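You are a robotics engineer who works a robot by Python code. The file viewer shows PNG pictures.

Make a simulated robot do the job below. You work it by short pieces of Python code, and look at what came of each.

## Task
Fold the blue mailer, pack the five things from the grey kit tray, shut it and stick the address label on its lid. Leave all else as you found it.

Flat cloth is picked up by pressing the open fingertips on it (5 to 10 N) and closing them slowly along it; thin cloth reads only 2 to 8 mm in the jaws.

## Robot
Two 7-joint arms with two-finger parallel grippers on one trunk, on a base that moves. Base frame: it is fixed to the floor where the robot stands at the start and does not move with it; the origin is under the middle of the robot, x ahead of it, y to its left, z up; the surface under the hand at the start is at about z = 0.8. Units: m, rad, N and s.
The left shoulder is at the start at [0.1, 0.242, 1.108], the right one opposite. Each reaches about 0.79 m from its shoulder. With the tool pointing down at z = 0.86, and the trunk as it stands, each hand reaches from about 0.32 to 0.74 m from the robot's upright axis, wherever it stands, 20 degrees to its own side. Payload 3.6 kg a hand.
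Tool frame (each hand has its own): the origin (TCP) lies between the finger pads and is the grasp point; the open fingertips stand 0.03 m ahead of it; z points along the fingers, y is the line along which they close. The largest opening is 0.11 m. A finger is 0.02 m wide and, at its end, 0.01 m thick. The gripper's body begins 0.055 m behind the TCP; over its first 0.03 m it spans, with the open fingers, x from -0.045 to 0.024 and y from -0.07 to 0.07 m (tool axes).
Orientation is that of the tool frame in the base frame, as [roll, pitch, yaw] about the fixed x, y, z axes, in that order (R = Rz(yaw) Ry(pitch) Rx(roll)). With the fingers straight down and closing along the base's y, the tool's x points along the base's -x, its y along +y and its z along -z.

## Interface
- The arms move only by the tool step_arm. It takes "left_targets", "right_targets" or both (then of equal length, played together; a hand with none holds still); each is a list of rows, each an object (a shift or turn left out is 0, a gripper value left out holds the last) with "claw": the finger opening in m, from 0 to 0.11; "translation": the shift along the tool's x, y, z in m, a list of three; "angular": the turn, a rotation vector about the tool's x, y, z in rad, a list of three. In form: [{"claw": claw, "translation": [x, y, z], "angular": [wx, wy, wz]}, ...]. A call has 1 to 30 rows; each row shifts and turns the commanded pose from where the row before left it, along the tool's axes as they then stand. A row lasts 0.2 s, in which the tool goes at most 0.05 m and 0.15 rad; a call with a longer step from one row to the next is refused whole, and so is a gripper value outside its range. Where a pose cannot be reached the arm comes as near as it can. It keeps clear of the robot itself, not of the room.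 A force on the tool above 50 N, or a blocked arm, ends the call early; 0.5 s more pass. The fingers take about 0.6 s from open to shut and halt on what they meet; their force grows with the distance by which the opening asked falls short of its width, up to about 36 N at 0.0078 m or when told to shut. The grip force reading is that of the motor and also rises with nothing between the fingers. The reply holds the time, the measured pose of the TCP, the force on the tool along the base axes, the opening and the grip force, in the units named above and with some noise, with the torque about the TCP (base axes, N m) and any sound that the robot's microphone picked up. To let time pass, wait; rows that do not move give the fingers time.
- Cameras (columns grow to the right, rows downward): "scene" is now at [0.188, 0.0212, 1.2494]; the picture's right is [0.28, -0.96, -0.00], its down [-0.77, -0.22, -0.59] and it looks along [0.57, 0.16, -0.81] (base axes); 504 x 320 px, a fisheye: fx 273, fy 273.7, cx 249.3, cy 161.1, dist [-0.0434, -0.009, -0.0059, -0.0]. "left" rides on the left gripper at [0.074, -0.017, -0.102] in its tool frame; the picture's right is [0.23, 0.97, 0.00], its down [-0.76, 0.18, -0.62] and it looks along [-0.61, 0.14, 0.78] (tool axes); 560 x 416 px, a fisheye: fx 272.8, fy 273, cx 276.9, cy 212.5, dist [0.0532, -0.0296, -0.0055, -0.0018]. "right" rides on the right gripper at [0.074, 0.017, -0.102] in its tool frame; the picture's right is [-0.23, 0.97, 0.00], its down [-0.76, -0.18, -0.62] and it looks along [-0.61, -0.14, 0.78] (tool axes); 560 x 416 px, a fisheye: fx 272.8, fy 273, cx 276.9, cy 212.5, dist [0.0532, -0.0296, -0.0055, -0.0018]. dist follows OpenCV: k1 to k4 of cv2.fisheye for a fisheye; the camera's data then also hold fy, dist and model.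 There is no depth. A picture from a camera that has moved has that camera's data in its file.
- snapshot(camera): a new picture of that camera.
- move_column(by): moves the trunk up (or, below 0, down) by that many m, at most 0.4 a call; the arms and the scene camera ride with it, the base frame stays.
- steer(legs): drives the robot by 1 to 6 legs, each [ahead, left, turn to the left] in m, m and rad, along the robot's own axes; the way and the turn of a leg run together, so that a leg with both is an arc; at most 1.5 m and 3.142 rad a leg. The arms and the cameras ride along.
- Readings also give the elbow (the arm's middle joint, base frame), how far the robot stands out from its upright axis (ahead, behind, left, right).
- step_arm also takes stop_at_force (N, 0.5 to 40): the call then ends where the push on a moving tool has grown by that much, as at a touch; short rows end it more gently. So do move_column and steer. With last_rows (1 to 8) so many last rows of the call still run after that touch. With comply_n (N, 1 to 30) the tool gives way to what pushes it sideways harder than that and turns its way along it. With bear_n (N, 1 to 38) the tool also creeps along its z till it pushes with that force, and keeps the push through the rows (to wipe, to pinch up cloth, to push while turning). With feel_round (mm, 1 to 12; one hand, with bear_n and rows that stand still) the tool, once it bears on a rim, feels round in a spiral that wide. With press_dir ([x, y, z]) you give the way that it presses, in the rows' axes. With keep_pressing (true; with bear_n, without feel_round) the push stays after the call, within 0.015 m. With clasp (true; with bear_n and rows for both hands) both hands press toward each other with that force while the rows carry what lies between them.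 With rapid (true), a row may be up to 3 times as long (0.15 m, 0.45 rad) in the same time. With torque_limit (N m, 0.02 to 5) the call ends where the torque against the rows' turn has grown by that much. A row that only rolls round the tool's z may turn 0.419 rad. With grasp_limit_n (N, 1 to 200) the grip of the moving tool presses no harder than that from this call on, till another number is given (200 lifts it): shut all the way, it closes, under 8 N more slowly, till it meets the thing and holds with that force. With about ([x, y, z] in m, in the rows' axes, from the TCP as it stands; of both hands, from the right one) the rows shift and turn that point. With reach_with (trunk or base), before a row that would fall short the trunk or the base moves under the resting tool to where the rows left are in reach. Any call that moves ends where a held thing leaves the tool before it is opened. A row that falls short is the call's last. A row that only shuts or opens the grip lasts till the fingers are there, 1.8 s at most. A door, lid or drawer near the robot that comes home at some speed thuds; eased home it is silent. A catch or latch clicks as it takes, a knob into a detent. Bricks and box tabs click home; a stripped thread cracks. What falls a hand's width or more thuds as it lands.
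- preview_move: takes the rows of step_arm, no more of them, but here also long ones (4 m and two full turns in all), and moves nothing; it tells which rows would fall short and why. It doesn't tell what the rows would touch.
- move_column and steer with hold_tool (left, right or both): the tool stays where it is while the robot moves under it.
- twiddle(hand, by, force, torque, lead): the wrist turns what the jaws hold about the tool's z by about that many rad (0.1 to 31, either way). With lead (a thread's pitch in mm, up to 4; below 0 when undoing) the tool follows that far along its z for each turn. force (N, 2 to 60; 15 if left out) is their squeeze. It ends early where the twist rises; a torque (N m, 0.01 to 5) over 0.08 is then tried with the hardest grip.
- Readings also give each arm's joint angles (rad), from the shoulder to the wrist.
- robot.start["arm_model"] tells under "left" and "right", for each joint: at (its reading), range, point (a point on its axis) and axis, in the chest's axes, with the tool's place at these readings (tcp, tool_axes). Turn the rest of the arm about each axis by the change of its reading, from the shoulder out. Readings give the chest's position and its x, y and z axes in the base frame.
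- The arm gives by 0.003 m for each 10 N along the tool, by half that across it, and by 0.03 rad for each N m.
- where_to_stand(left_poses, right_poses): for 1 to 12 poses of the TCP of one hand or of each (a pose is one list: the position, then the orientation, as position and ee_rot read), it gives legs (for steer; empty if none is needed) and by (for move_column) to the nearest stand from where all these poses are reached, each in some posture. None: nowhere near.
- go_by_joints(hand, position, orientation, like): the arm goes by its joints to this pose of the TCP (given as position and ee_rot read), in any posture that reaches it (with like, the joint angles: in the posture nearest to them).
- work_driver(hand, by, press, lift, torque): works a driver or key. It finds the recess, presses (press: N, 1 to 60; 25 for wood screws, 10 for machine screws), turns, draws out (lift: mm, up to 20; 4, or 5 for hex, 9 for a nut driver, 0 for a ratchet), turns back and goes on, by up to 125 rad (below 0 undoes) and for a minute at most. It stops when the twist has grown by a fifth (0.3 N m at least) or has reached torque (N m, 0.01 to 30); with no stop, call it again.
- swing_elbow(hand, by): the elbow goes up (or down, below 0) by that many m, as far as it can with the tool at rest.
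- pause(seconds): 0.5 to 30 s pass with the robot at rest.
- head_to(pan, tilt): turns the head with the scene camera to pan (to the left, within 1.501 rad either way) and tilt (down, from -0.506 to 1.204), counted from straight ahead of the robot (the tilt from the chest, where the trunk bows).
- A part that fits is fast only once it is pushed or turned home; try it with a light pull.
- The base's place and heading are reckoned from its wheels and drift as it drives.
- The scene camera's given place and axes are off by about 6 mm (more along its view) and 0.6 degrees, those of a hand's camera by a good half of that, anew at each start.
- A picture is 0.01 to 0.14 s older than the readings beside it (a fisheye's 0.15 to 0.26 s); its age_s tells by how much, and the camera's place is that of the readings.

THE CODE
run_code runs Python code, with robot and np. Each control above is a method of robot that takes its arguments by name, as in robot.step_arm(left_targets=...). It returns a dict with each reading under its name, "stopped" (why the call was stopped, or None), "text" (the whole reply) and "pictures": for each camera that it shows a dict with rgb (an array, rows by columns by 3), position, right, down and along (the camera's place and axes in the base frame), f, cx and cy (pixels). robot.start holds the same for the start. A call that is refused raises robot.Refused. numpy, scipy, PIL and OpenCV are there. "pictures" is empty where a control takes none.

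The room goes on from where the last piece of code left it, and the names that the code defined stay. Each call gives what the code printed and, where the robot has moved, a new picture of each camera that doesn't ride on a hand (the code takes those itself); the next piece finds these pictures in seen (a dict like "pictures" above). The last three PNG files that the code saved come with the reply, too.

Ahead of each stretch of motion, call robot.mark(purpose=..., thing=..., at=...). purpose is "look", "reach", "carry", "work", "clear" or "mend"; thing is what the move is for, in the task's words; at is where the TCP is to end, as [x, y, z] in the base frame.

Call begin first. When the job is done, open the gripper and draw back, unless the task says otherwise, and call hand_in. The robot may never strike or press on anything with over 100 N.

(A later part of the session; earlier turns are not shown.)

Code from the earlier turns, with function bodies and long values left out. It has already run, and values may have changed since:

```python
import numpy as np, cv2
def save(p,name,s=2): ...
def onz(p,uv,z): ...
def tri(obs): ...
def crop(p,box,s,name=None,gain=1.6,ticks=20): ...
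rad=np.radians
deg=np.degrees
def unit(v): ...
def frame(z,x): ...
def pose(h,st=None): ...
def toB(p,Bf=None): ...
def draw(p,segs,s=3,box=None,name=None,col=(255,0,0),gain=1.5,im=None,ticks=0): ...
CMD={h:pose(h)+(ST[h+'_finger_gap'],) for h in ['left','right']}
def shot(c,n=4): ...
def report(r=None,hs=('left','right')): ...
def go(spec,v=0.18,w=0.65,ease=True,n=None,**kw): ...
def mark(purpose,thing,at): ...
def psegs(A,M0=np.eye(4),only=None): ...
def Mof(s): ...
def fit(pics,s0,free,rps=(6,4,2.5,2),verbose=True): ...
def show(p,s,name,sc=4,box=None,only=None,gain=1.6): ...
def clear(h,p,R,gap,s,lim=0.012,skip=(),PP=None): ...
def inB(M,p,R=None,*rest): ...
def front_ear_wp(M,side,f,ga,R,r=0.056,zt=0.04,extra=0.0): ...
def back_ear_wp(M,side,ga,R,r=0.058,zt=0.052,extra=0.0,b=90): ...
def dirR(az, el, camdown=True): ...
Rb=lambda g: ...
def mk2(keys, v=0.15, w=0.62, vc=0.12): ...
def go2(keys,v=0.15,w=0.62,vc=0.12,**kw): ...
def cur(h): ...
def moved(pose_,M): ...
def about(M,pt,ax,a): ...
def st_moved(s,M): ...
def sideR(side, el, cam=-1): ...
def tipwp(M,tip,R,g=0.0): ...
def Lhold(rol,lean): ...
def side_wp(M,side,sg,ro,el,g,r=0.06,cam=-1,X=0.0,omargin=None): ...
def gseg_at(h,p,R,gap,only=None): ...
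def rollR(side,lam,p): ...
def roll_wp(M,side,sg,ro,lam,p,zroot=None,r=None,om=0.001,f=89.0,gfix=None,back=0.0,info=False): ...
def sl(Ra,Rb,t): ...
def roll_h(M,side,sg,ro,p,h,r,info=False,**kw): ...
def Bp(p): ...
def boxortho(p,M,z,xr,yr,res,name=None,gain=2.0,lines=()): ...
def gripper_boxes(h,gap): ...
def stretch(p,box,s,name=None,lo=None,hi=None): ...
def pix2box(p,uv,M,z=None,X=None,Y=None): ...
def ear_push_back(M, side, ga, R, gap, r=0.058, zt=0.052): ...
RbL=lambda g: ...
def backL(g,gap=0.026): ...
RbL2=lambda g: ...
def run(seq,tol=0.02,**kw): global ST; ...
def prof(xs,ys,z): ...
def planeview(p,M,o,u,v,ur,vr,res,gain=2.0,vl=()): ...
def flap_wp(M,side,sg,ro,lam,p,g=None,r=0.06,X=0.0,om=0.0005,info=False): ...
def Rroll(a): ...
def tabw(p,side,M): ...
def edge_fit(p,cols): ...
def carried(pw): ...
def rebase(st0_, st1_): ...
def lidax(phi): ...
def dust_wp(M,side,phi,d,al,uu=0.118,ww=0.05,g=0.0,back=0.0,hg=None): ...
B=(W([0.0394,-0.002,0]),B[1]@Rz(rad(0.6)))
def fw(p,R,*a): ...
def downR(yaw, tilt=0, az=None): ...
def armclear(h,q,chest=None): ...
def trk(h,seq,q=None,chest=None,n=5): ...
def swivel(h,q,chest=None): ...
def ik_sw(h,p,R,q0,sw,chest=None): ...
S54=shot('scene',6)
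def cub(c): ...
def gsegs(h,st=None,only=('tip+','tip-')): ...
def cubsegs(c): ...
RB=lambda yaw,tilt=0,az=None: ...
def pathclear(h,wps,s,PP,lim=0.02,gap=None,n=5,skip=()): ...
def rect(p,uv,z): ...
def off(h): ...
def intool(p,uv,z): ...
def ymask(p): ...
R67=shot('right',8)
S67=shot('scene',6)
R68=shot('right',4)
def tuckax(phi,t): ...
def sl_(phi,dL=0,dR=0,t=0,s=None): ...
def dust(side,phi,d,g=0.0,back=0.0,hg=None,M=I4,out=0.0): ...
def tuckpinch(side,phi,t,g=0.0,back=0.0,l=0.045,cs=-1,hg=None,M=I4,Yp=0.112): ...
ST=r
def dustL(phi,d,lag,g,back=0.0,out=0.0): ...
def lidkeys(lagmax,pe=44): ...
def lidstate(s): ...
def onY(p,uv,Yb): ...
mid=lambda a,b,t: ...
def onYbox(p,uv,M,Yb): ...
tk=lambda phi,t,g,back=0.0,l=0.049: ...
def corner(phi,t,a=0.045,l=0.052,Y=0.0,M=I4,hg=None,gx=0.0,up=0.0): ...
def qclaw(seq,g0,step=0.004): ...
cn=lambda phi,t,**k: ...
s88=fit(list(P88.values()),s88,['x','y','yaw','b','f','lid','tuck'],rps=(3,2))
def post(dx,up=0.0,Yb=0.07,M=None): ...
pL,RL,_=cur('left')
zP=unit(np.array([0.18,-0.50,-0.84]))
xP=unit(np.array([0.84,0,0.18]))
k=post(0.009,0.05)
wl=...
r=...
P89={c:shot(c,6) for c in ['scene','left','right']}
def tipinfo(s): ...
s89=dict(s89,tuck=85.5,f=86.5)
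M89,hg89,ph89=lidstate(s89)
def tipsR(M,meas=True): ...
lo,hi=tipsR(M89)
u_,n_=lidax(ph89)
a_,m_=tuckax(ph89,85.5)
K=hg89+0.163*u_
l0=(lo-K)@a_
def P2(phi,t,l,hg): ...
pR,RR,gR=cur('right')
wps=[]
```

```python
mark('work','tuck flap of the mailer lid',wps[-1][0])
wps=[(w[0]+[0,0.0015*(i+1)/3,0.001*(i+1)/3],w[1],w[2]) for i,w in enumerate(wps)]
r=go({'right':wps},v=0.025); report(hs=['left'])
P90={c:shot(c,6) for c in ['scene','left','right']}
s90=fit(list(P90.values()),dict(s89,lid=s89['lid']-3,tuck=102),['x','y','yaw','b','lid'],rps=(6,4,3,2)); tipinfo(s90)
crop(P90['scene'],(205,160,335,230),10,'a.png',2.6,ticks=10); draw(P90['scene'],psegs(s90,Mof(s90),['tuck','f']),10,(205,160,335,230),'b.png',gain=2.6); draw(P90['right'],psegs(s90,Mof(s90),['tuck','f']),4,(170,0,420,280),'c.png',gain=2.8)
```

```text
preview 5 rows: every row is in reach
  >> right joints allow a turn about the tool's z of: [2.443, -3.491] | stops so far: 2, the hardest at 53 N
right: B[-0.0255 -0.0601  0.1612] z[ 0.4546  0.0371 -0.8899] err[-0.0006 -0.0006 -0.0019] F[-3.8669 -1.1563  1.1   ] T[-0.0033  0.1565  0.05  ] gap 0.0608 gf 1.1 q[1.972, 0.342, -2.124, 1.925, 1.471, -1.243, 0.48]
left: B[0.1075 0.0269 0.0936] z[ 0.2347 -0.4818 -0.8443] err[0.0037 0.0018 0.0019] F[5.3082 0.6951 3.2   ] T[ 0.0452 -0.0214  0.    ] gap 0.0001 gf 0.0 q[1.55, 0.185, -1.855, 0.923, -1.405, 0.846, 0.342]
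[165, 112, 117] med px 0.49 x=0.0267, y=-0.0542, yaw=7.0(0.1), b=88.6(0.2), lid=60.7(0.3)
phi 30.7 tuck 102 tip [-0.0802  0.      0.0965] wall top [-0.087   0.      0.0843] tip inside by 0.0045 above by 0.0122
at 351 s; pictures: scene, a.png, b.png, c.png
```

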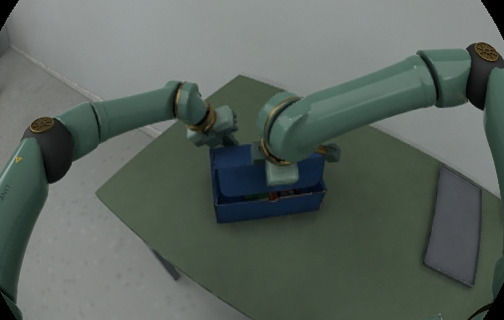

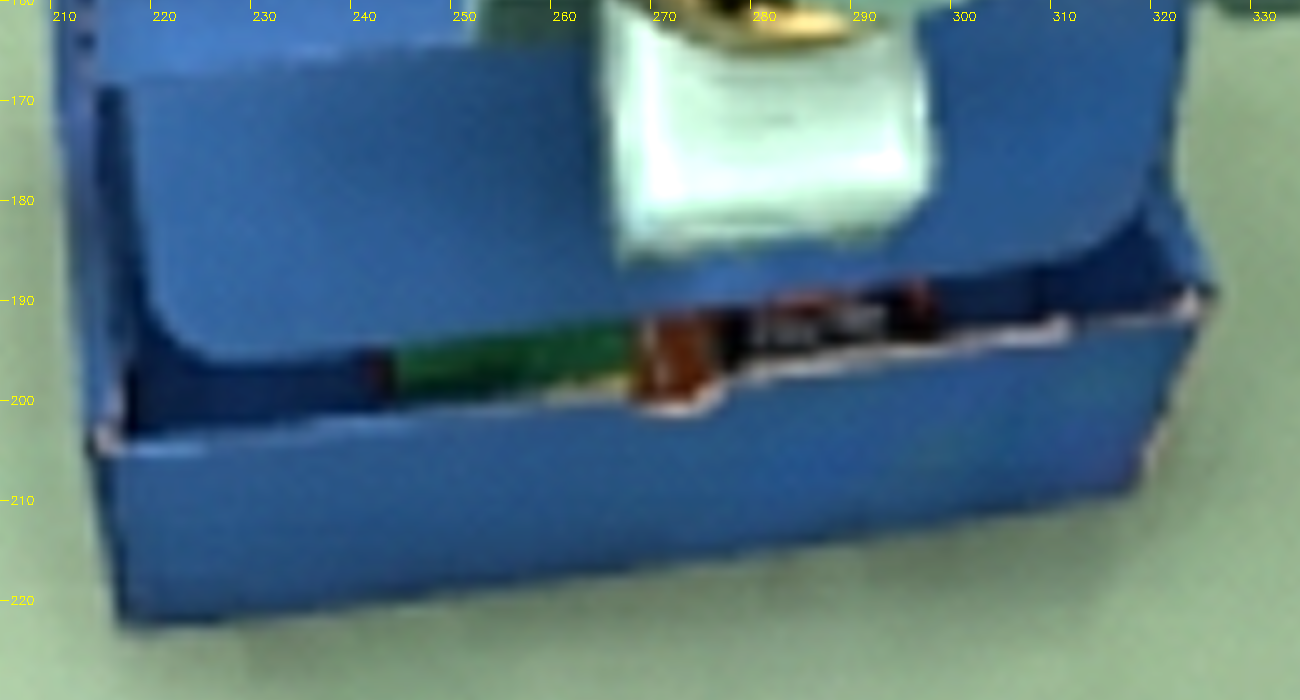

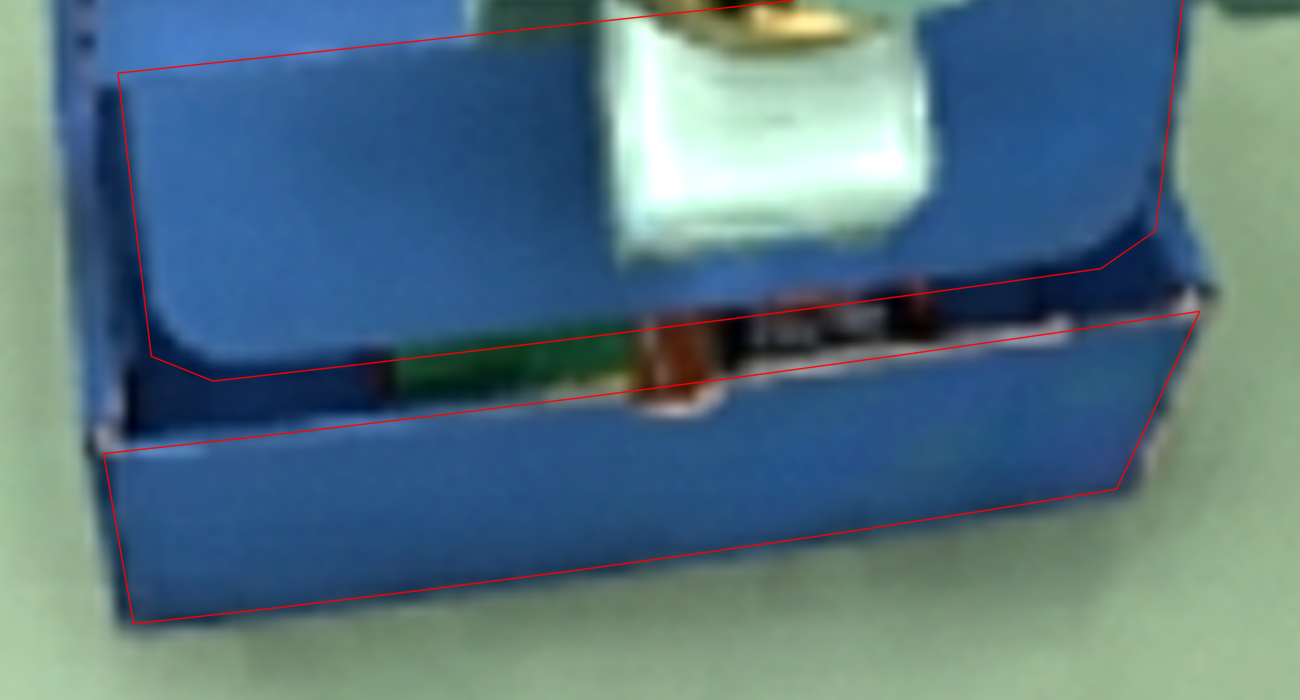

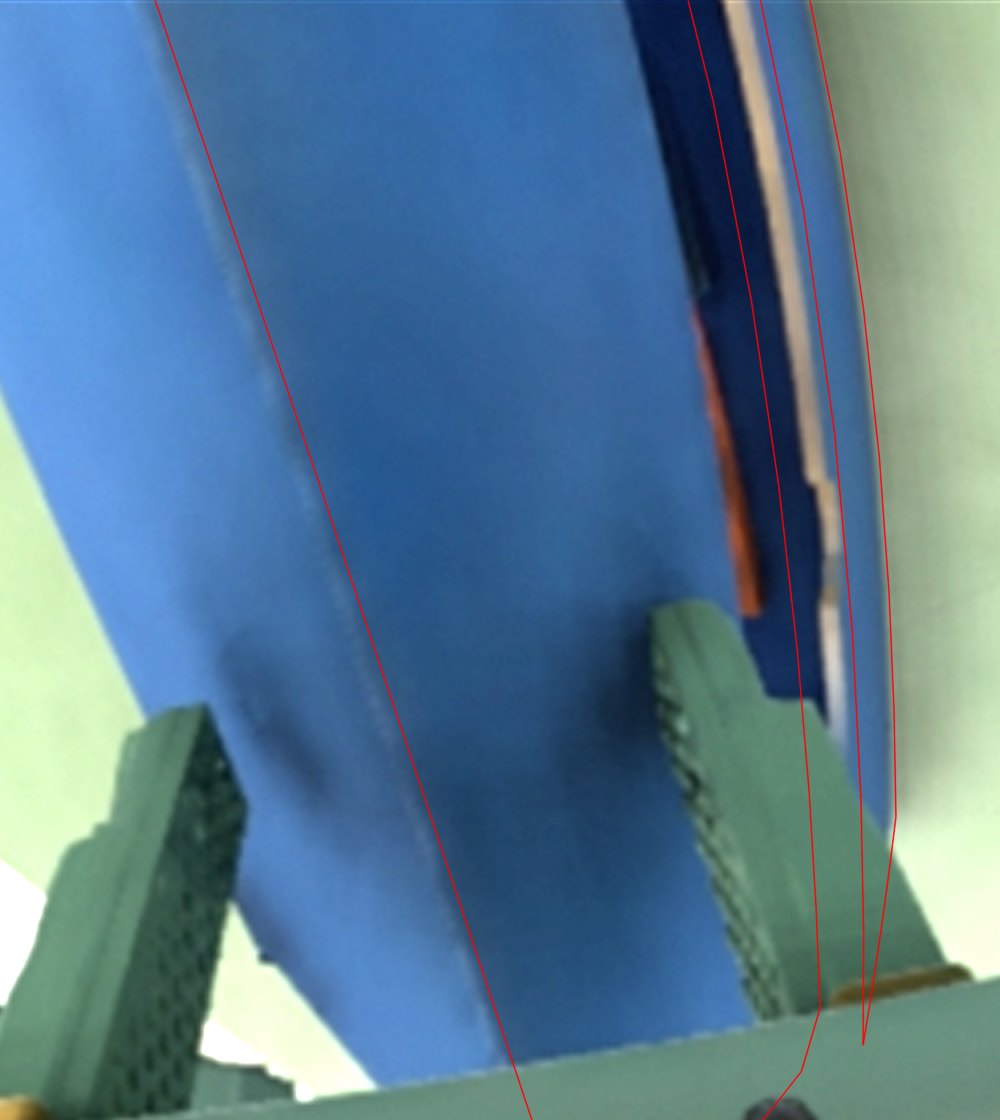

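```python
M90,hg90,ph90=lidstate(s90); lo,hi=tipsR(M90); u_,n_=lidax(ph90); K=hg90+0.163*u_; d=lo-K
t90=deg(np.arctan2(d@n_,d@u_))+deg(0.00115/np.linalg.norm(d)); l0=np.linalg.norm(d); print('tuck by finger',t90,'l',l0,'upper off',-(hi-K)@n_,'Y',lo[1])
loC,hiC=tipsR(M90,False); dcmd=M90[:3,:3]@(loC-lo)*[1,1,0]
from scipy.optimize import brentq
def cfix(phi,t,l,g,off=0.0):
    a=brentq(lambda a: corner(phi,t,a,l,hg=hg90)[2]-g,0.02,0.08); c=corner(phi-0,t,a,l,Y=lo[1],M=M90,hg=hg90); return (c[0]+dcmd,c[1],CMD['right'][2]),a
wps=[]
for ph_,t_ in [(28,106),(25,105),(22,104)]:
    c,a1=cfix(ph_,t_,l0,0.0608); wps.append(c); print(ph_,round(a1,4),round(deg(np.arcsin(-c[1][2,2])),1),c[0],clear('right',*c,dict(s90,lid=180-s90['b']-ph_,tuck=t_),lim=0.01,skip=('lid','tuck')))
print(cur('right')[0])
mark('work','mailer lid',wps[-1][0])
r=go({'right':wps},v=0.03,w=0.25); report(hs=['left'])
P91={c:shot(c,6) for c in ['scene','left','right']}
s91=fit(list(P91.values()),dict(s90,lid=180-s90['b']-22,tuck=104),['x','y','yaw','b','lid'],rps=(6,4,3,2)); tipinfo(s91)
crop(P91['scene'],(205,150,335,230),10,'a.png',2.6,ticks=10); crop(P91['right'],(170,0,420,280),4,'c.png',2.8)
```

```text
tuck by finger 110.43153743637603 l 0.047923040219462046 upper off 0.006129691839453839 Y 0.0011359240981841847
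28 0.05 66.6 [-0.0274 -0.0591  0.154 ] []
25 0.0489 63.3 [-0.0319 -0.0597  0.1468] []
22 0.0479 60.0 [-0.0359 -0.0602  0.1394] [('tip+', 'f', 0.0091)]
[-0.0249 -0.0595  0.1631]
preview 6 rows: every row is in reach
  >> right joints allow a turn about the tool's z of: [2.618, -3.665] | stops so far: 2, the hardest at 53 N
right: B[-0.036  -0.0601  0.14  ] z[ 0.4995  0.0631 -0.864 ] err[-0.0001  0.0001  0.0006] F[-1.874 -0.219  3.2  ] T[ 0.0133  0.0048 -0.01  ] gap 0.0612 gf 2.1 q[1.913, 0.349, -2.149, 1.976, 1.299, -1.25, 0.565]
left: B[0.1073 0.0278 0.0946] z[ 0.232  -0.4824 -0.8447] err[0.0034 0.0027 0.0029] F[2.9916 2.3453 2.2   ] T[ 0.0314 -0.0038  0.    ] gap 0.0002 gf 0.1 q[1.55, 0.185, -1.855, 0.925, -1.403, 0.846, 0.342]
[146, 110, 97] med px 0.32 x=0.0262, y=-0.0547, yaw=7.2(0.1), b=90.3(0.2), lid=67.0(0.3)
phi 22.7 tuck 104 tip [-0.0802  0.      0.0734] wall top [-0.087   0.      0.0843] tip inside by 0.0046 above by -0.0109
at 353 s; pictures: scene, a.png, c.png
```

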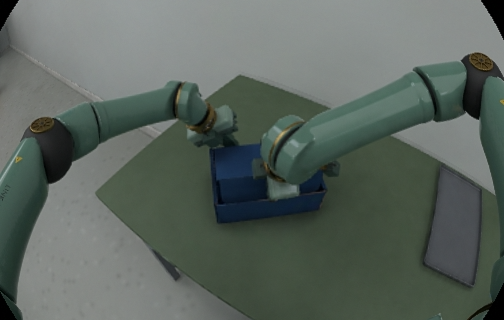

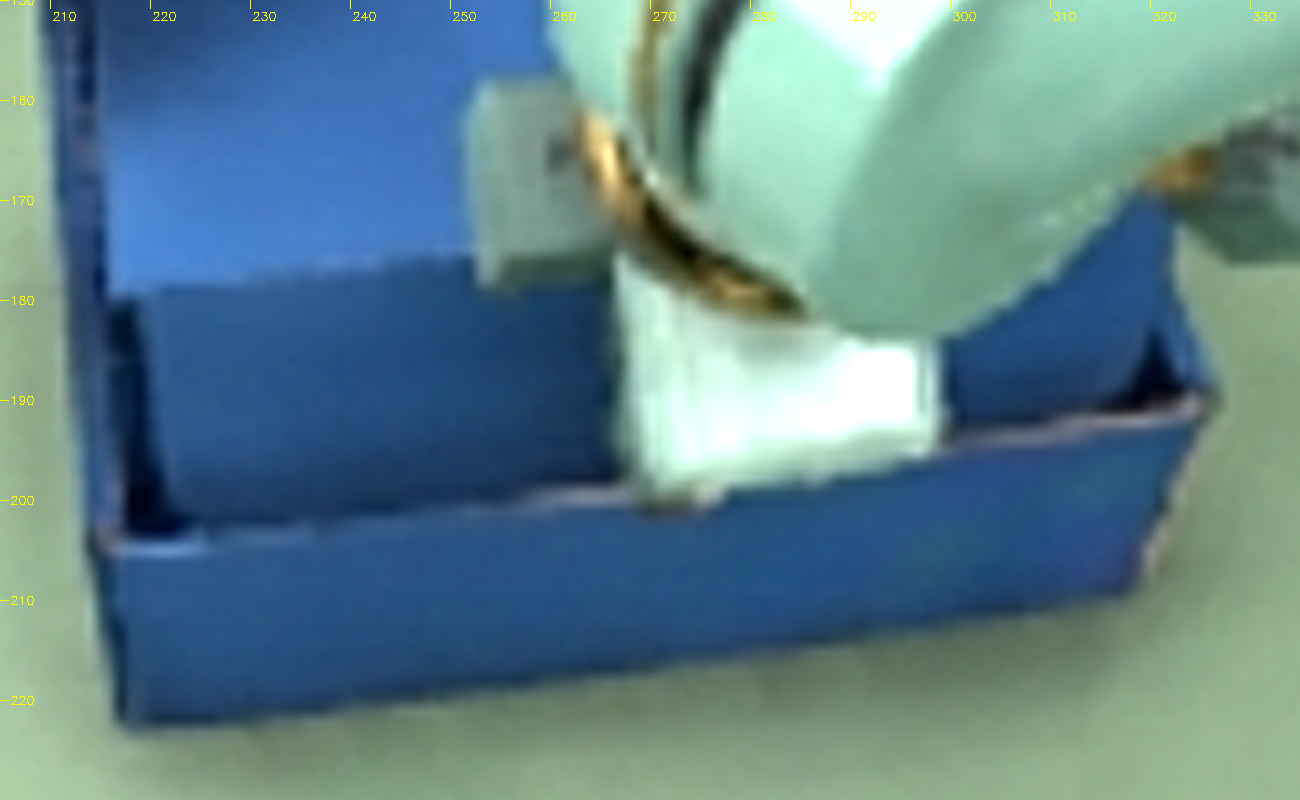

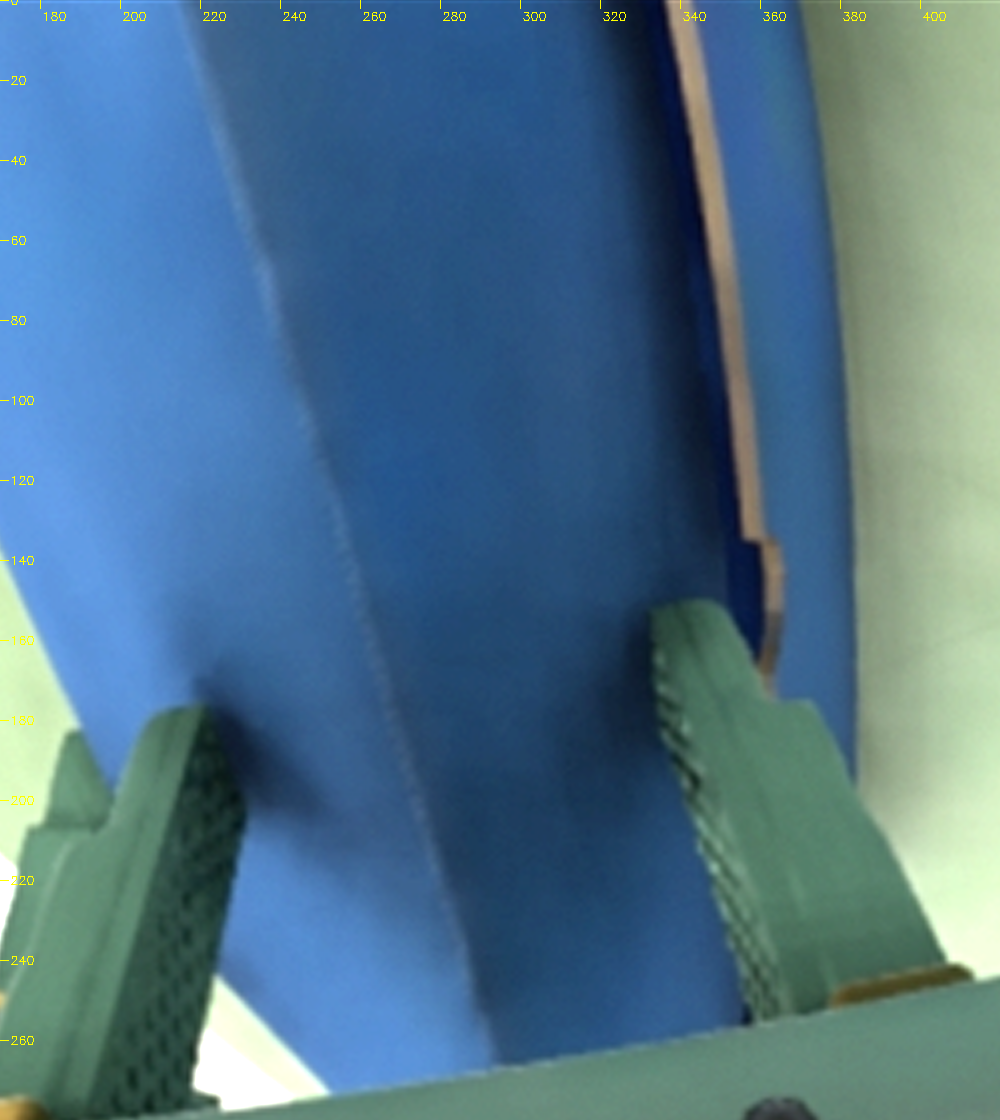

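```python
M91,hg91,ph91=lidstate(s91); lo,hi=tipsR(M91); loC,hiC=tipsR(M91,False); g=0.0608
r0=hi-hg91; rr=np.hypot(r0[0],r0[2]); an0=deg(np.arctan2(r0[2],-r0[0])); print(hi,hiC,rr,an0,ph91)
def press(an,pitch,dx=0.0):
    T=hg91+rr*np.array([-np.cos(rad(an)),0,np.sin(rad(an))])+[dx,hi[1],0]+(hiC-hi)*[1,1,0]
    z=np.array([np.cos(rad(pitch)),0,-np.sin(rad(pitch))]); back=np.array([np.sin(rad(pitch)),0,np.cos(rad(pitch))])
    return inB(M91,T-back*g/2-0.03*z,frame(z,[0,-1,0]),CMD['right'][2])
pL,RL,_=cur('left'); ex=M91[:3,0]
keys=[dict(right=press(an0-1,67),left=(pL,RL,0.0)),dict(right=press(an0-3,75),left=(pL+0.002*ex,RL,0.0)),dict(right=press(an0-7,83),left=(pL+0.005*ex,RL,0.0)),dict(right=press(an0-12,89,0.001),left=(pL+0.009*ex,RL,0.0)),dict(right=press(5.5,93,0.002),left=(pL+0.012*ex,RL,0.0))]
for k,an in zip(keys,[an0-1,an0-3,an0-7,an0-12,5.5]): print(clear('right',*k['right'],dict(s91,lid=180-s91['b']-an+0.6,tuck=90+an*0.5),lim=0.008))
r=go2(keys,v=0.05,w=0.35)
P92={c:shot(c,6) for c in ['scene','left','right']}
crop(P92['scene'],(200,130,340,230),9,'a.png',2.4,ticks=10); save(P92['right'],'b.png',2); save(P92['left'],'c.png',2)
```

```text
[-0.0209  0.0023  0.1295] [-0.0208  0.0022  0.1288] 0.11188358048545399 23.715801019138194 22.74793173885388
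[('tip+', 'tuck', 0.0012), ('tip-', 'lid', 0.0011)]
[('tip+', 'tuck', 0.0047), ('tip-', 'lid', 0.0011)]
[('tip-', 'lid', 0.0011)]
[('tip-', 'lid', 0.0017)]
[('tip+', 'lid', 0.0075), ('tip+', 'tuck', 0.0075), ('tip-', 'lid', 0.0014)]
preview 10 rows: every row is in reach
  >> left joints allow a turn about the tool's z of: [3.142, -2.793] | right joints allow a turn about the tool's z of: [3.491, -3.142] | stops so far: 2, the hardest at 53 N
left: B[0.1182 0.0273 0.0916] z[ 0.2265 -0.4848 -0.8448] err[ 0.0024  0.0007 -0.0001] F[-0.4708 -0.9942 -0.5   ] T[-0.0181  0.0086 -0.01  ] gap 0.0003 gf 0.0 q[1.517, 0.131, -1.827, 0.791, -1.37, 0.895, 0.232]
right: B[-0.03   -0.0589  0.1273] z[-0.0468 -0.0011 -0.9989] err[0.0002 0.0008 0.0005] F[ 1.3368 -1.8501  2.9   ] T[-0.0385 -0.0813 -0.02  ] gap 0.0609 gf 0.2 q[1.826, 0.265, -2.049, 1.496, 2.176, -1.372, -0.141]
at 355 s; pictures: scene, a.png, b.png, c.png
```

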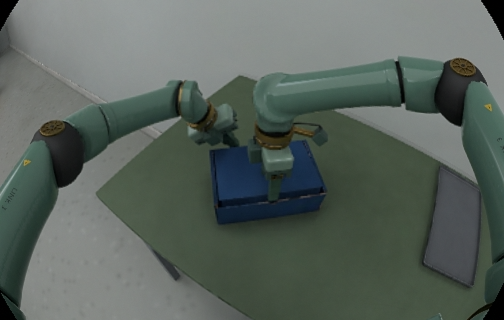

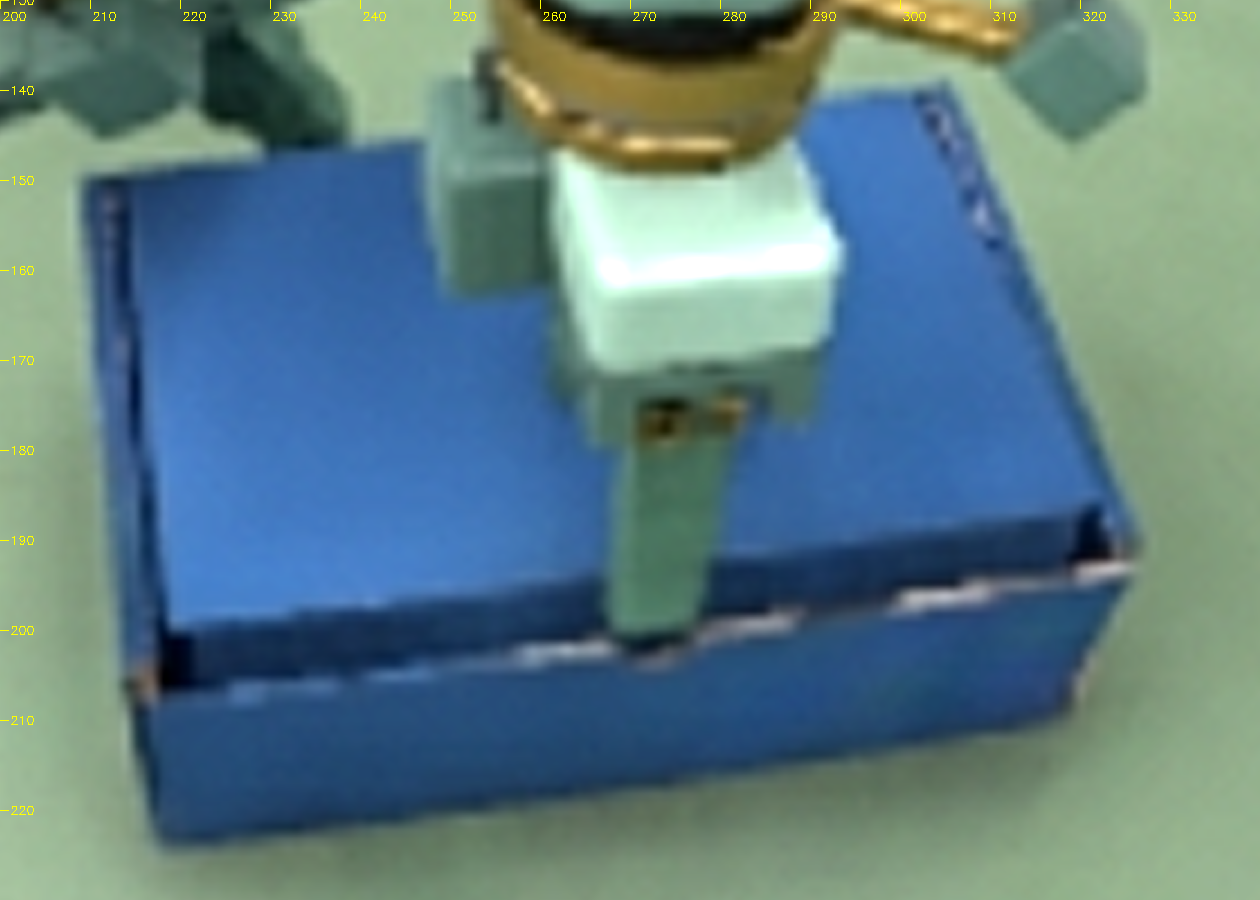

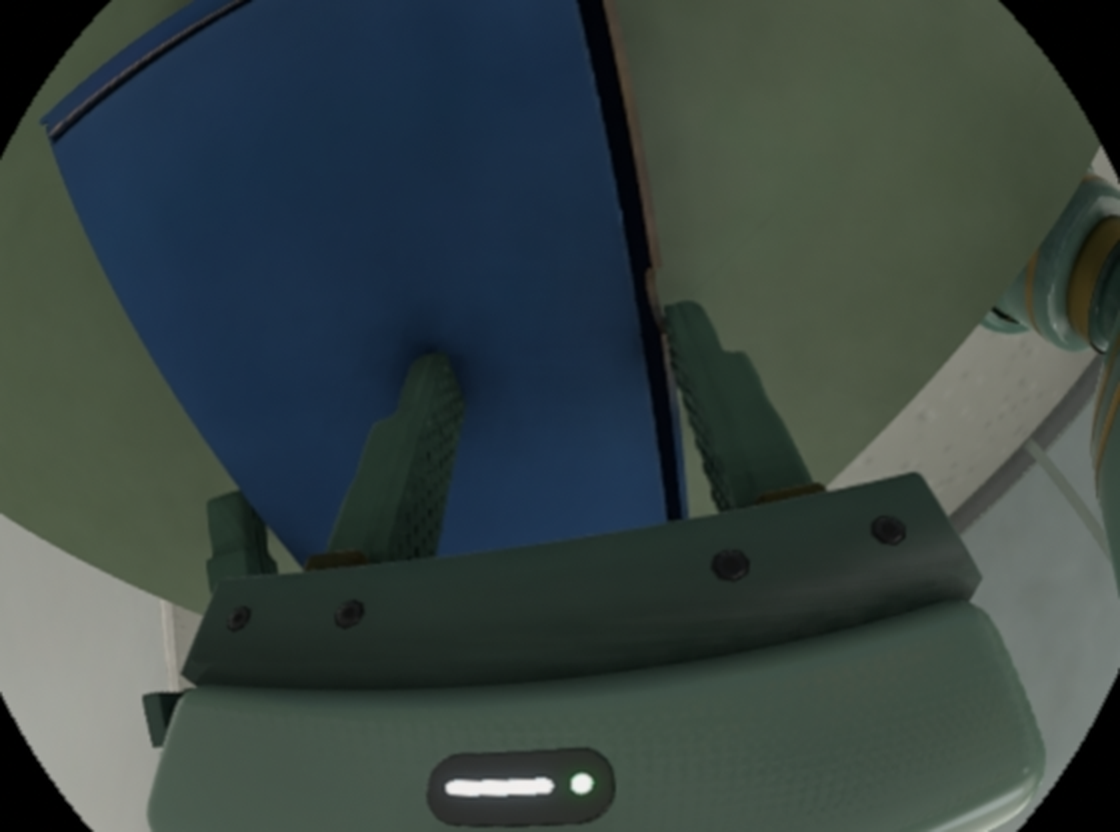

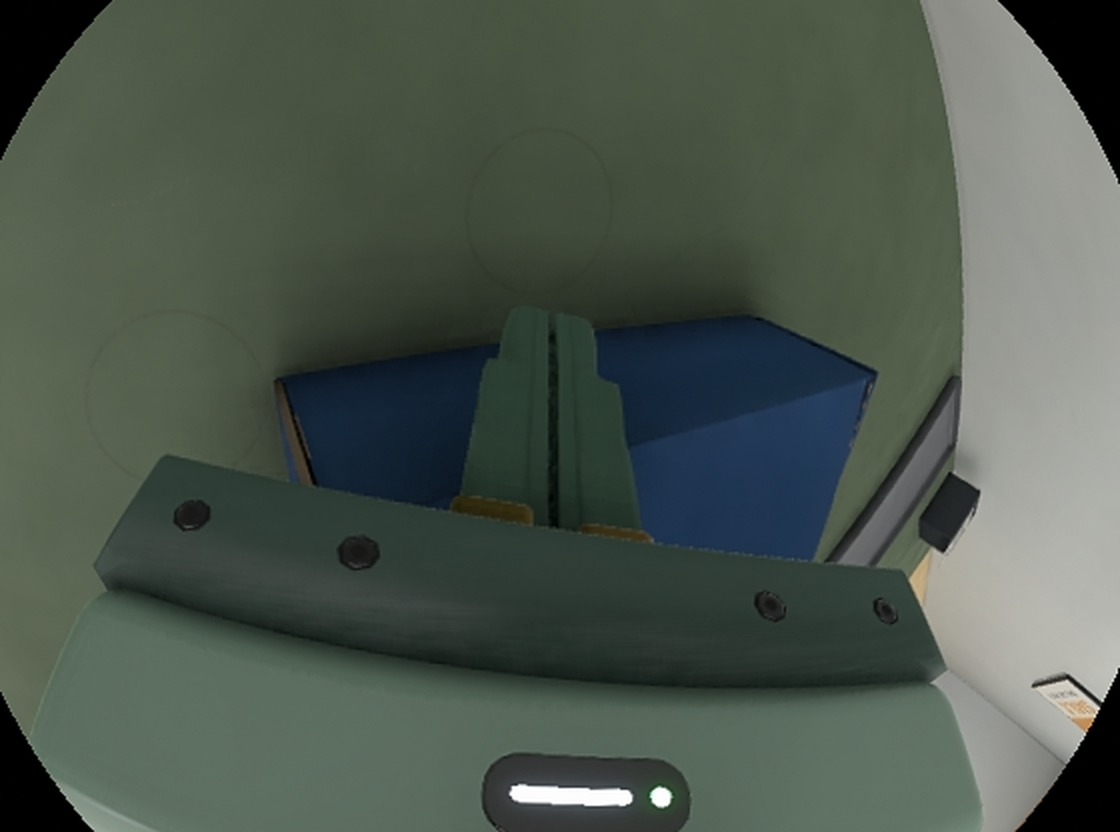

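```python
pR,RR,gR=cur('right')
r=go({'right':[(pR+[0,0,-0.018],RR,gR)]},v=0.02,stop_at_force=9)
print(tipsR(M91))
P93={c:shot(c,8) for c in ['scene','left','right']}
s93=fit(list(P93.values()),dict(s91,x=0.024,lid=91,b=90,tuck=90,f=86),['x','y','yaw','b','f'],rps=(6,4,3,2))
crop(P93['scene'],(200,130,340,230),9,'a.png',2.4,ticks=10); show(P93['right'],s93,'b.png',sc=2,box=(0,0,560,416),gain=2.2,only=['f','lid','sR','sL','b','base'])
```

```text
preview 6 rows: every row is in reach
  >> right joints allow a turn about the tool's z of: [3.491, -3.142] | stops so far: 2, the hardest at 53 N | stopped in row 6 (right hand): the force on the tool changed by as much as was asked; the commanded pose now lies on the row's line, as far along as the tool got
STOPPED stopped in row 6 (right hand): the force on the tool changed by as much as was asked; the commanded pose now lies on the row's line, as far along as the tool got
right: B[-0.0302 -0.0591  0.1155] z[-0.0446 -0.0028 -0.999 ] err[0. 0. 0.] F[-0.6611 -0.4615  3.1   ] T[-0.029 -0.108 -0.03 ] gap 0.0603 gf 0.0 q[1.799, 0.26, -2.051, 1.48, 2.15, -1.358, -0.145]
[array([-0.0277,  0.0029,  0.0842]), array([-0.088 ,  0.0027,  0.0869])]
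[166, 83, 63] med px 0.37 x=0.0243, y=-0.0543, yaw=7.4(0.1), b=90.4(0.2), f=86.8(0.2)
at 357 s; pictures: scene, a.png, b.png
```

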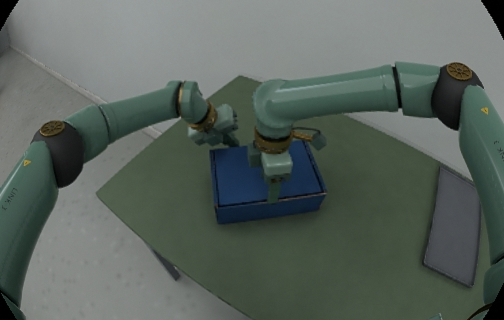

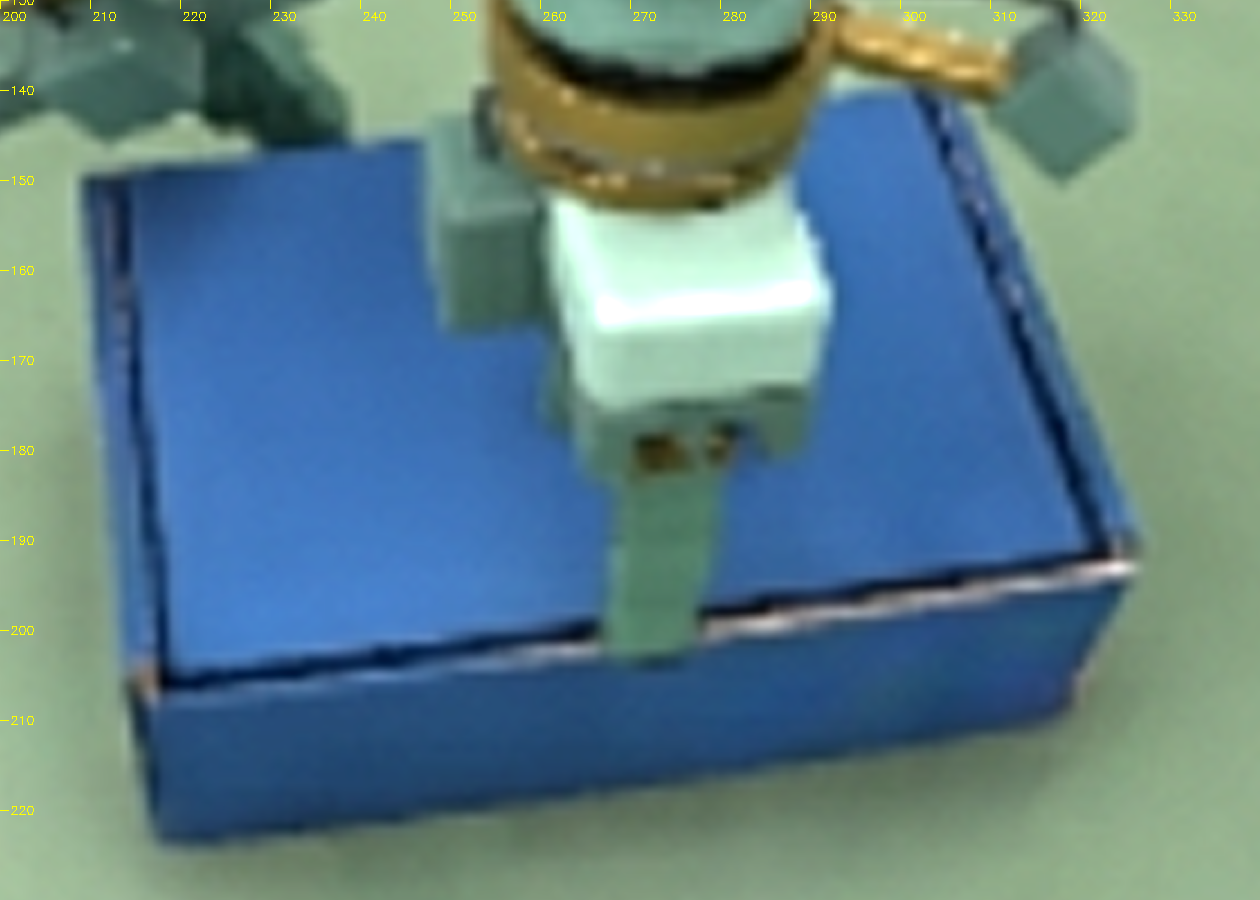

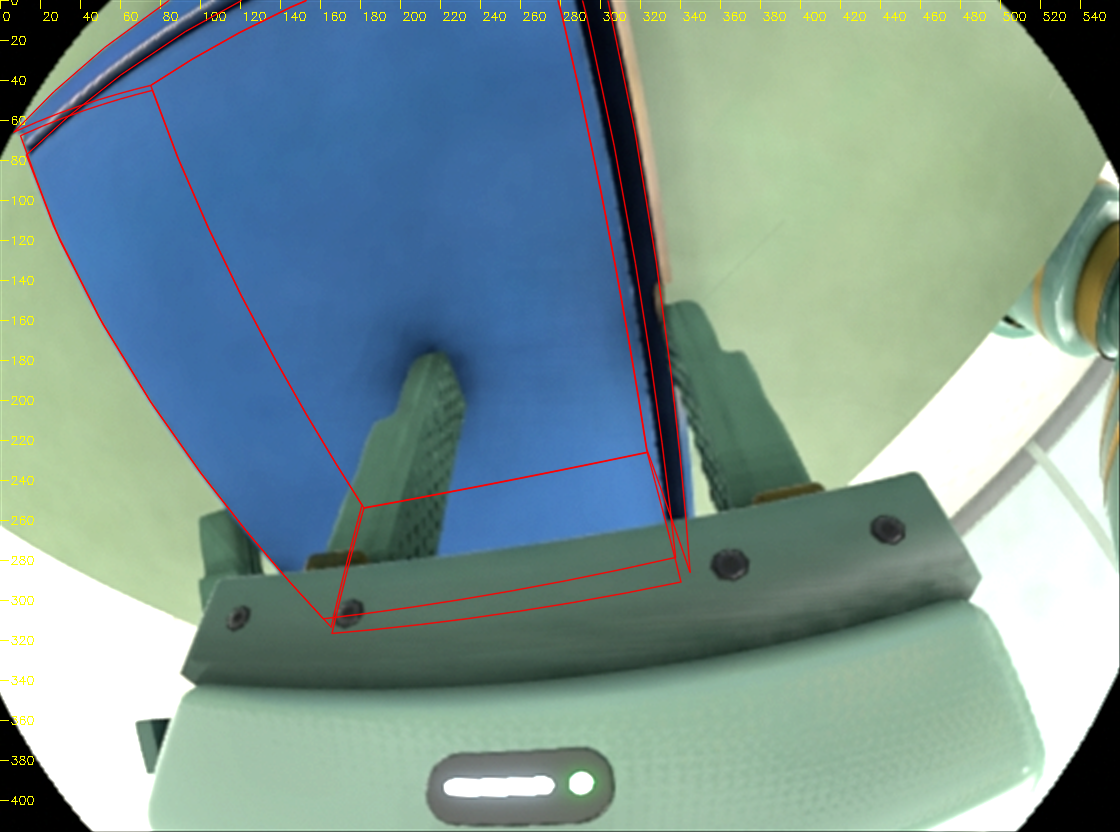

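```python
crop(S67,(385,85,445,135),18,'a.png',1.8,ticks=10); crop(R68,(0,225,150,345),8,'b.png',1.7,ticks=10); crop(S54,(372,100,425,145),20,'c.png',1.8,ticks=10)
print(onz(R67,[(75,197),(147,235),(40,227)],0.80)); print(onz(R68,[(53.5,238),(137,270.5),(25,258)],0.80))
```

```text
[[ 0.814  -0.2969  0.8   ]
 [ 0.9189 -0.3173  0.8   ]
 [ 0.7928 -0.4155  0.8   ]]
[[ 0.8142 -0.3006  0.8   ]
 [ 0.918  -0.3177  0.8   ]
 [ 0.7912 -0.4081  0.8   ]]
at 357 s; pictures: a.png, b.png, c.png
```

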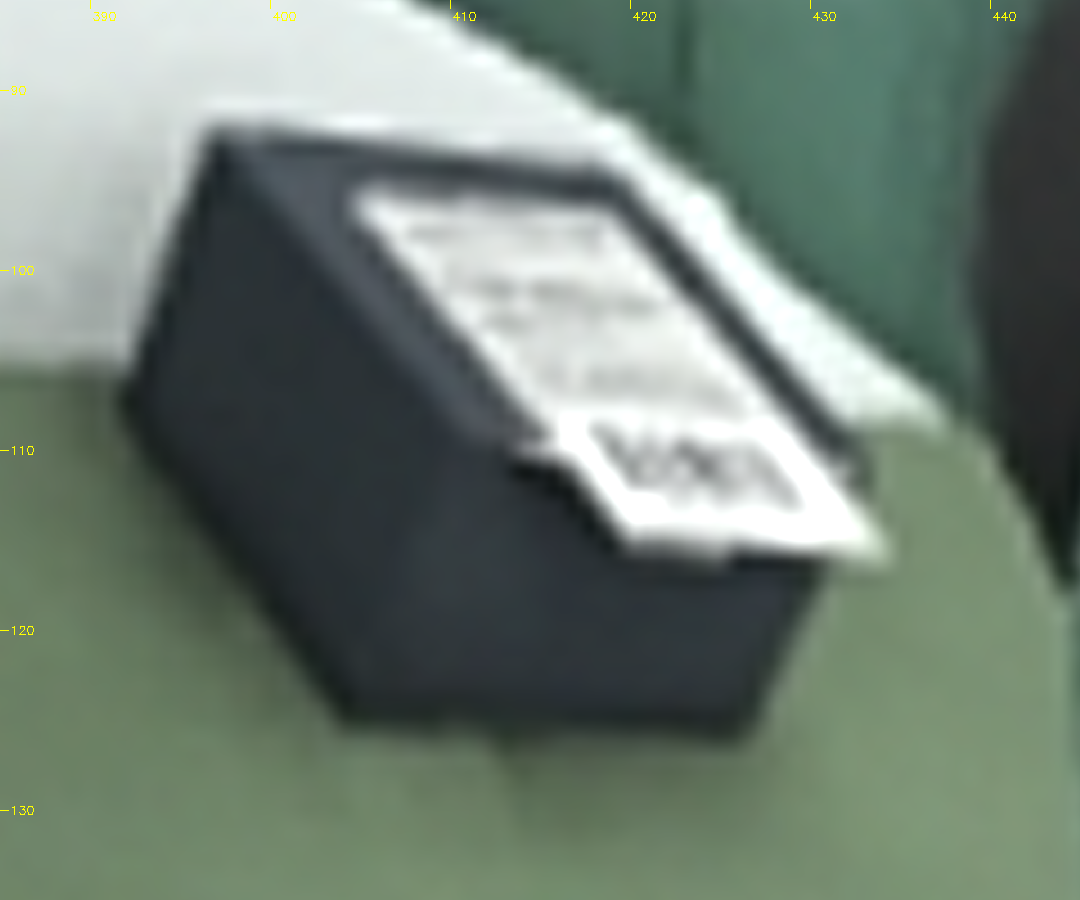

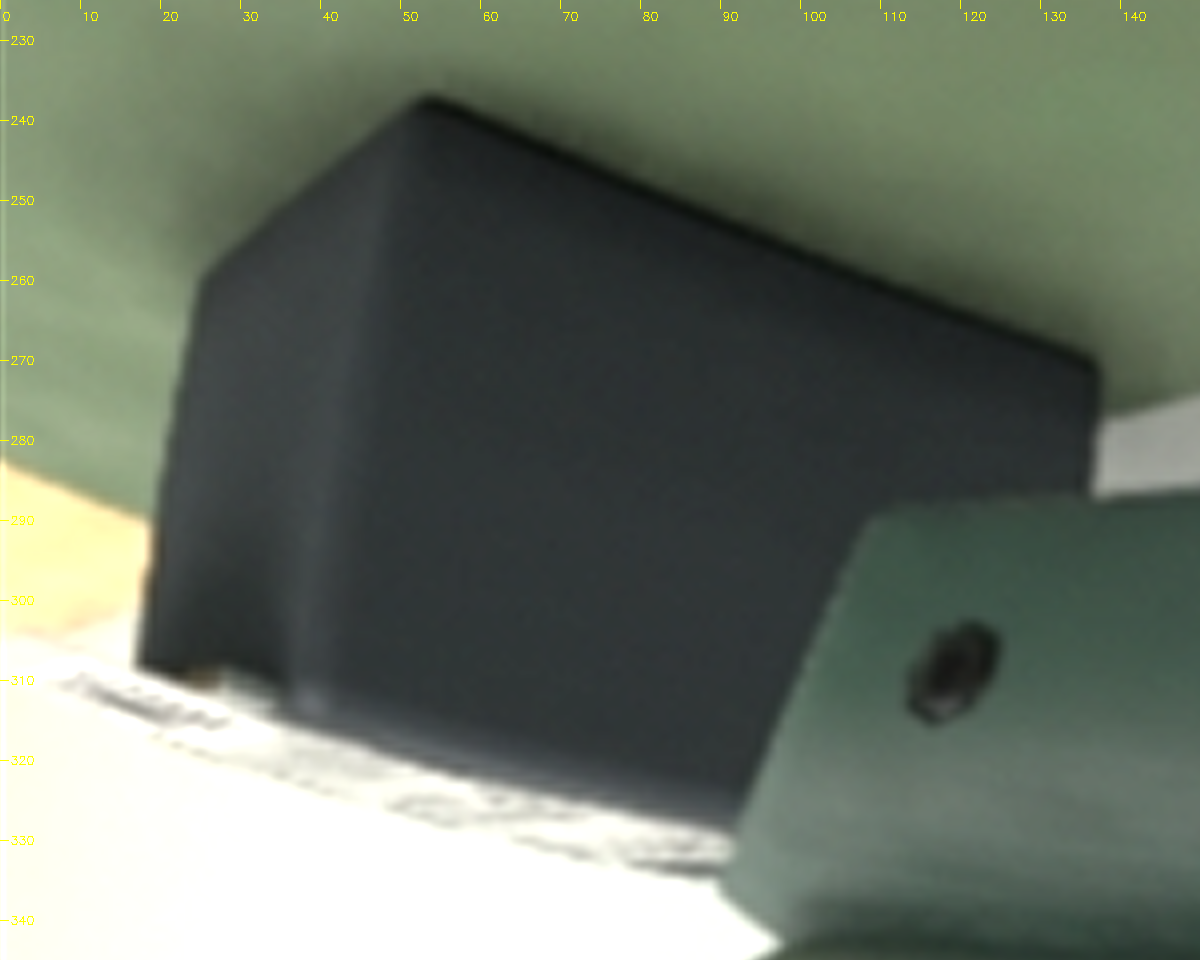

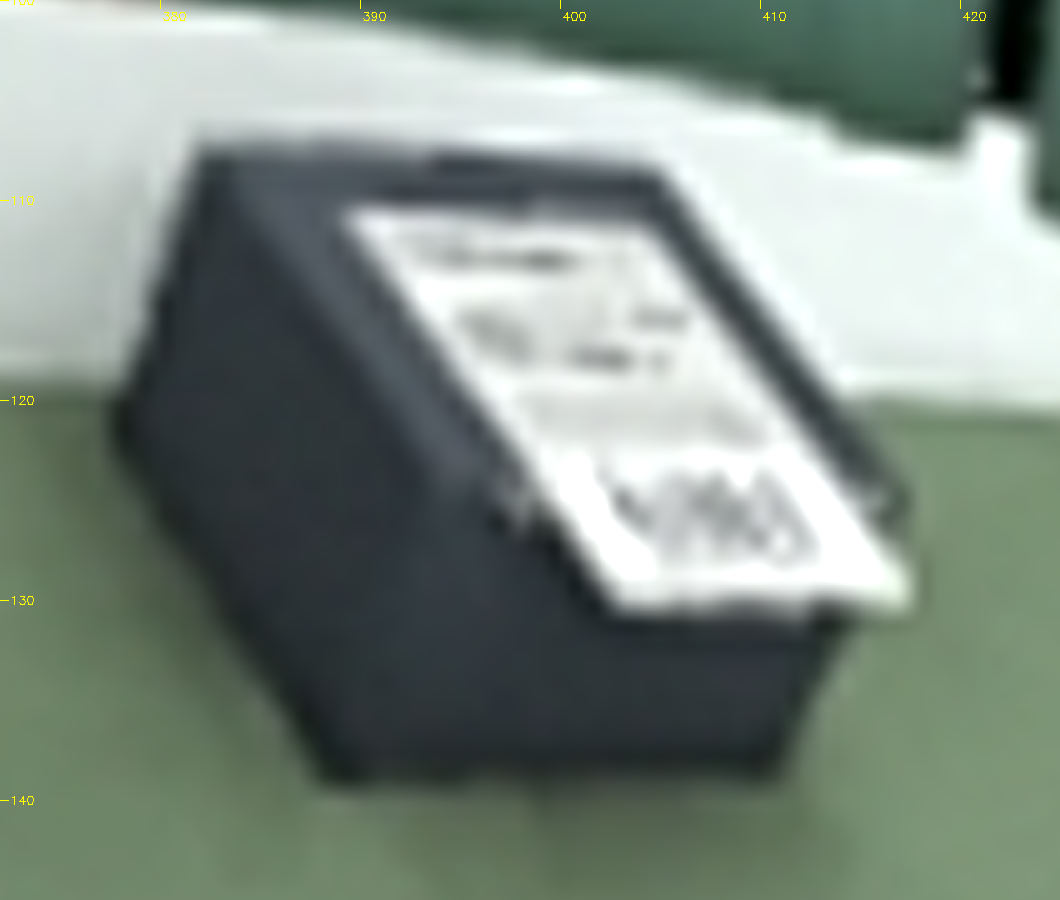

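```python
cor=dict(nl=[(R67,(22,254)),(S67,(419.8,115.7)),(S54,(402.8,130.6))],fl=[(R67,(111,288.7)),(S67,(404.2,95.8)),(S54,(389.0,110.6))],fr=[(R67,(85,296.3)),(S67,(419.0,96.5)),(S54,(404.0,111.0))],nr=[(R67,(8.5,266.5)),(S67,(434.8,116.0)),(S54,(418.0,130.4))],bar=[(R67,(47.5,260)),(R68,(28.5,309)),(S67,(413.5,110.3))],foot=[(R67,(75,197)),(R68,(53.5,238)),(S67,(404.0,125.5)),(S54,(388.3,139.3))])
for k,v in cor.items(): print(k,tri(v))
for z in [0.872,0.877,0.882]:
    print(z); rect(S67,[cor[k][1][1] for k in ['nl','fl','fr','nr']],z); rect(S54,[cor[k][2][1] for k in ['nl','fl','fr','nr']],z);  rect(R67,[cor[k][0][1] for k in ['nl','fl','fr','nr']],z)
```

```text
nl (array([ 0.7764, -0.3067,  0.8741]), [array([-0. , -0.2]), array([ 0. , -0.1]), array([-0.,  0.])])
fl (array([ 0.8843, -0.3202,  0.8798]), [array([1.4, 2.4]), array([0. , 0.3]), array([0.1, 0.5])])
fr (array([ 0.8758, -0.4004,  0.8789]), [array([0.8, 1.6]), array([-0.1,  0.4]), array([0.1, 0.2])])
nr (array([ 0.7634, -0.383 ,  0.8751]), [array([0.1, 0.8]), array([-0.1,  0.2]), array([0.1, 0. ])])
bar (array([ 0.8037, -0.2986,  0.8737]), [array([0.4, 0.4]), array([0.8, 2.3]), array([0. , 0.7])])
foot (array([ 0.8135, -0.2917,  0.8034]), [array([0. , 0.6]), array([0. , 0.2]), array([0.1, 0.1]), array([-0.2,  0.1])])
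0.872
0.872 c [ 0.8328 -0.3632  0.872 ] e1 0.1221 -12.3 e2 0.0818 -96.9
0.872 c [ 0.8319 -0.3605  0.872 ] e1 0.1209 -11.3 e2 0.0791 -98.6
0.872 c [ 0.8277 -0.3692  0.872 ] e1 0.1199 -14.5 e2 0.0814 -98.2
0.877
0.877 c [ 0.8266 -0.3541  0.877 ] e1 0.1207 -12.3 e2 0.0809 -96.9
0.877 c [ 0.8264 -0.3532  0.877 ] e1 0.1197 -11.3 e2 0.0783 -98.6
0.877 c [ 0.8243 -0.3474  0.877 ] e1 0.1124 -14.5 e2 0.0763 -98.2
0.882
0.882 c [ 0.8203 -0.345   0.882 ] e1 0.1192 -12.3 e2 0.0799 -96.9
0.882 c [ 0.8209 -0.3459  0.882 ] e1 0.1185 -11.3 e2 0.0775 -98.6
0.882 c [ 0.821  -0.3256  0.882 ] e1 0.1049 -14.5 e2 0.0712 -98.2
at 357 s; pictures: none, as the robot has not moved
```

```python
M93,hg93,_=lidstate(s93)
pR,RR,gR=cur('right'); pL,RL,_=cur('left')
mark('clear','blue mailer',pR+[0,-0.03,0.06])
r=go({'right':[(pR+[0,0,0.015],RR,gR,0.07),(pR+[0,-0.03,0.06],RR,gR)],'left':[(pL-0.04*RL[:,2]+[0.003,0,0],RL,0.0),(np.array([0.08,0.10,0.185]),RL,0.0),(np.array([0.03,0.125,0.21]),RL,0.0)]},v=0.15)
P94={c:shot(c,8) for c in ['scene','left','right']}
s94=fit(list(P94.values()),dict(s93,lid=89),['x','y','yaw','f','lid'],rps=(4,3,2)); print(lidstate(s94)[2])
crop(P94['scene'],(200,130,340,230),9,'a.png',2.4,ticks=10); save(P94['right'],'b.png',2); save(P94['left'],'c.png',2)
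```

```text
preview 8 rows: every row is in reach
  >> left joints allow a turn about the tool's z of: [3.491, -2.443] | right joints allow a turn about the tool's z of: [3.491, -3.491] | stops so far: 2, the hardest at 53 N
right: B[-0.0295 -0.0895  0.1758] z[-0.0497 -0.0025 -0.9988] err[ 0.0007 -0.0004  0.0003] F[0.214  0.4519 0.9   ] T[ 0.0048 -0.0133 -0.03  ] gap 0.0603 gf 0.1 q[1.923, 0.374, -2.019, 1.583, 2.257, -1.463, -0.147]
left: B[0.0317 0.1272 0.2087] z[ 0.2281 -0.4846 -0.8444] err[ 0.0017  0.0022 -0.0013] F[-0.1903  0.5327 -0.2   ] T[-0.059  0.039 -0.04 ] gap 0.0003 gf 0.1 q[1.85, 0.668, -1.909, 1.613, -1.515, 0.908, 0.578]
[170, 187, 88] med px 0.44 x=0.0251, y=-0.0546, yaw=7.3(0.1), f=87.6(0.2), lid=89.0(30.0)
0.6269304697964202
at 359 s; pictures: scene, a.png, b.png, c.png
```

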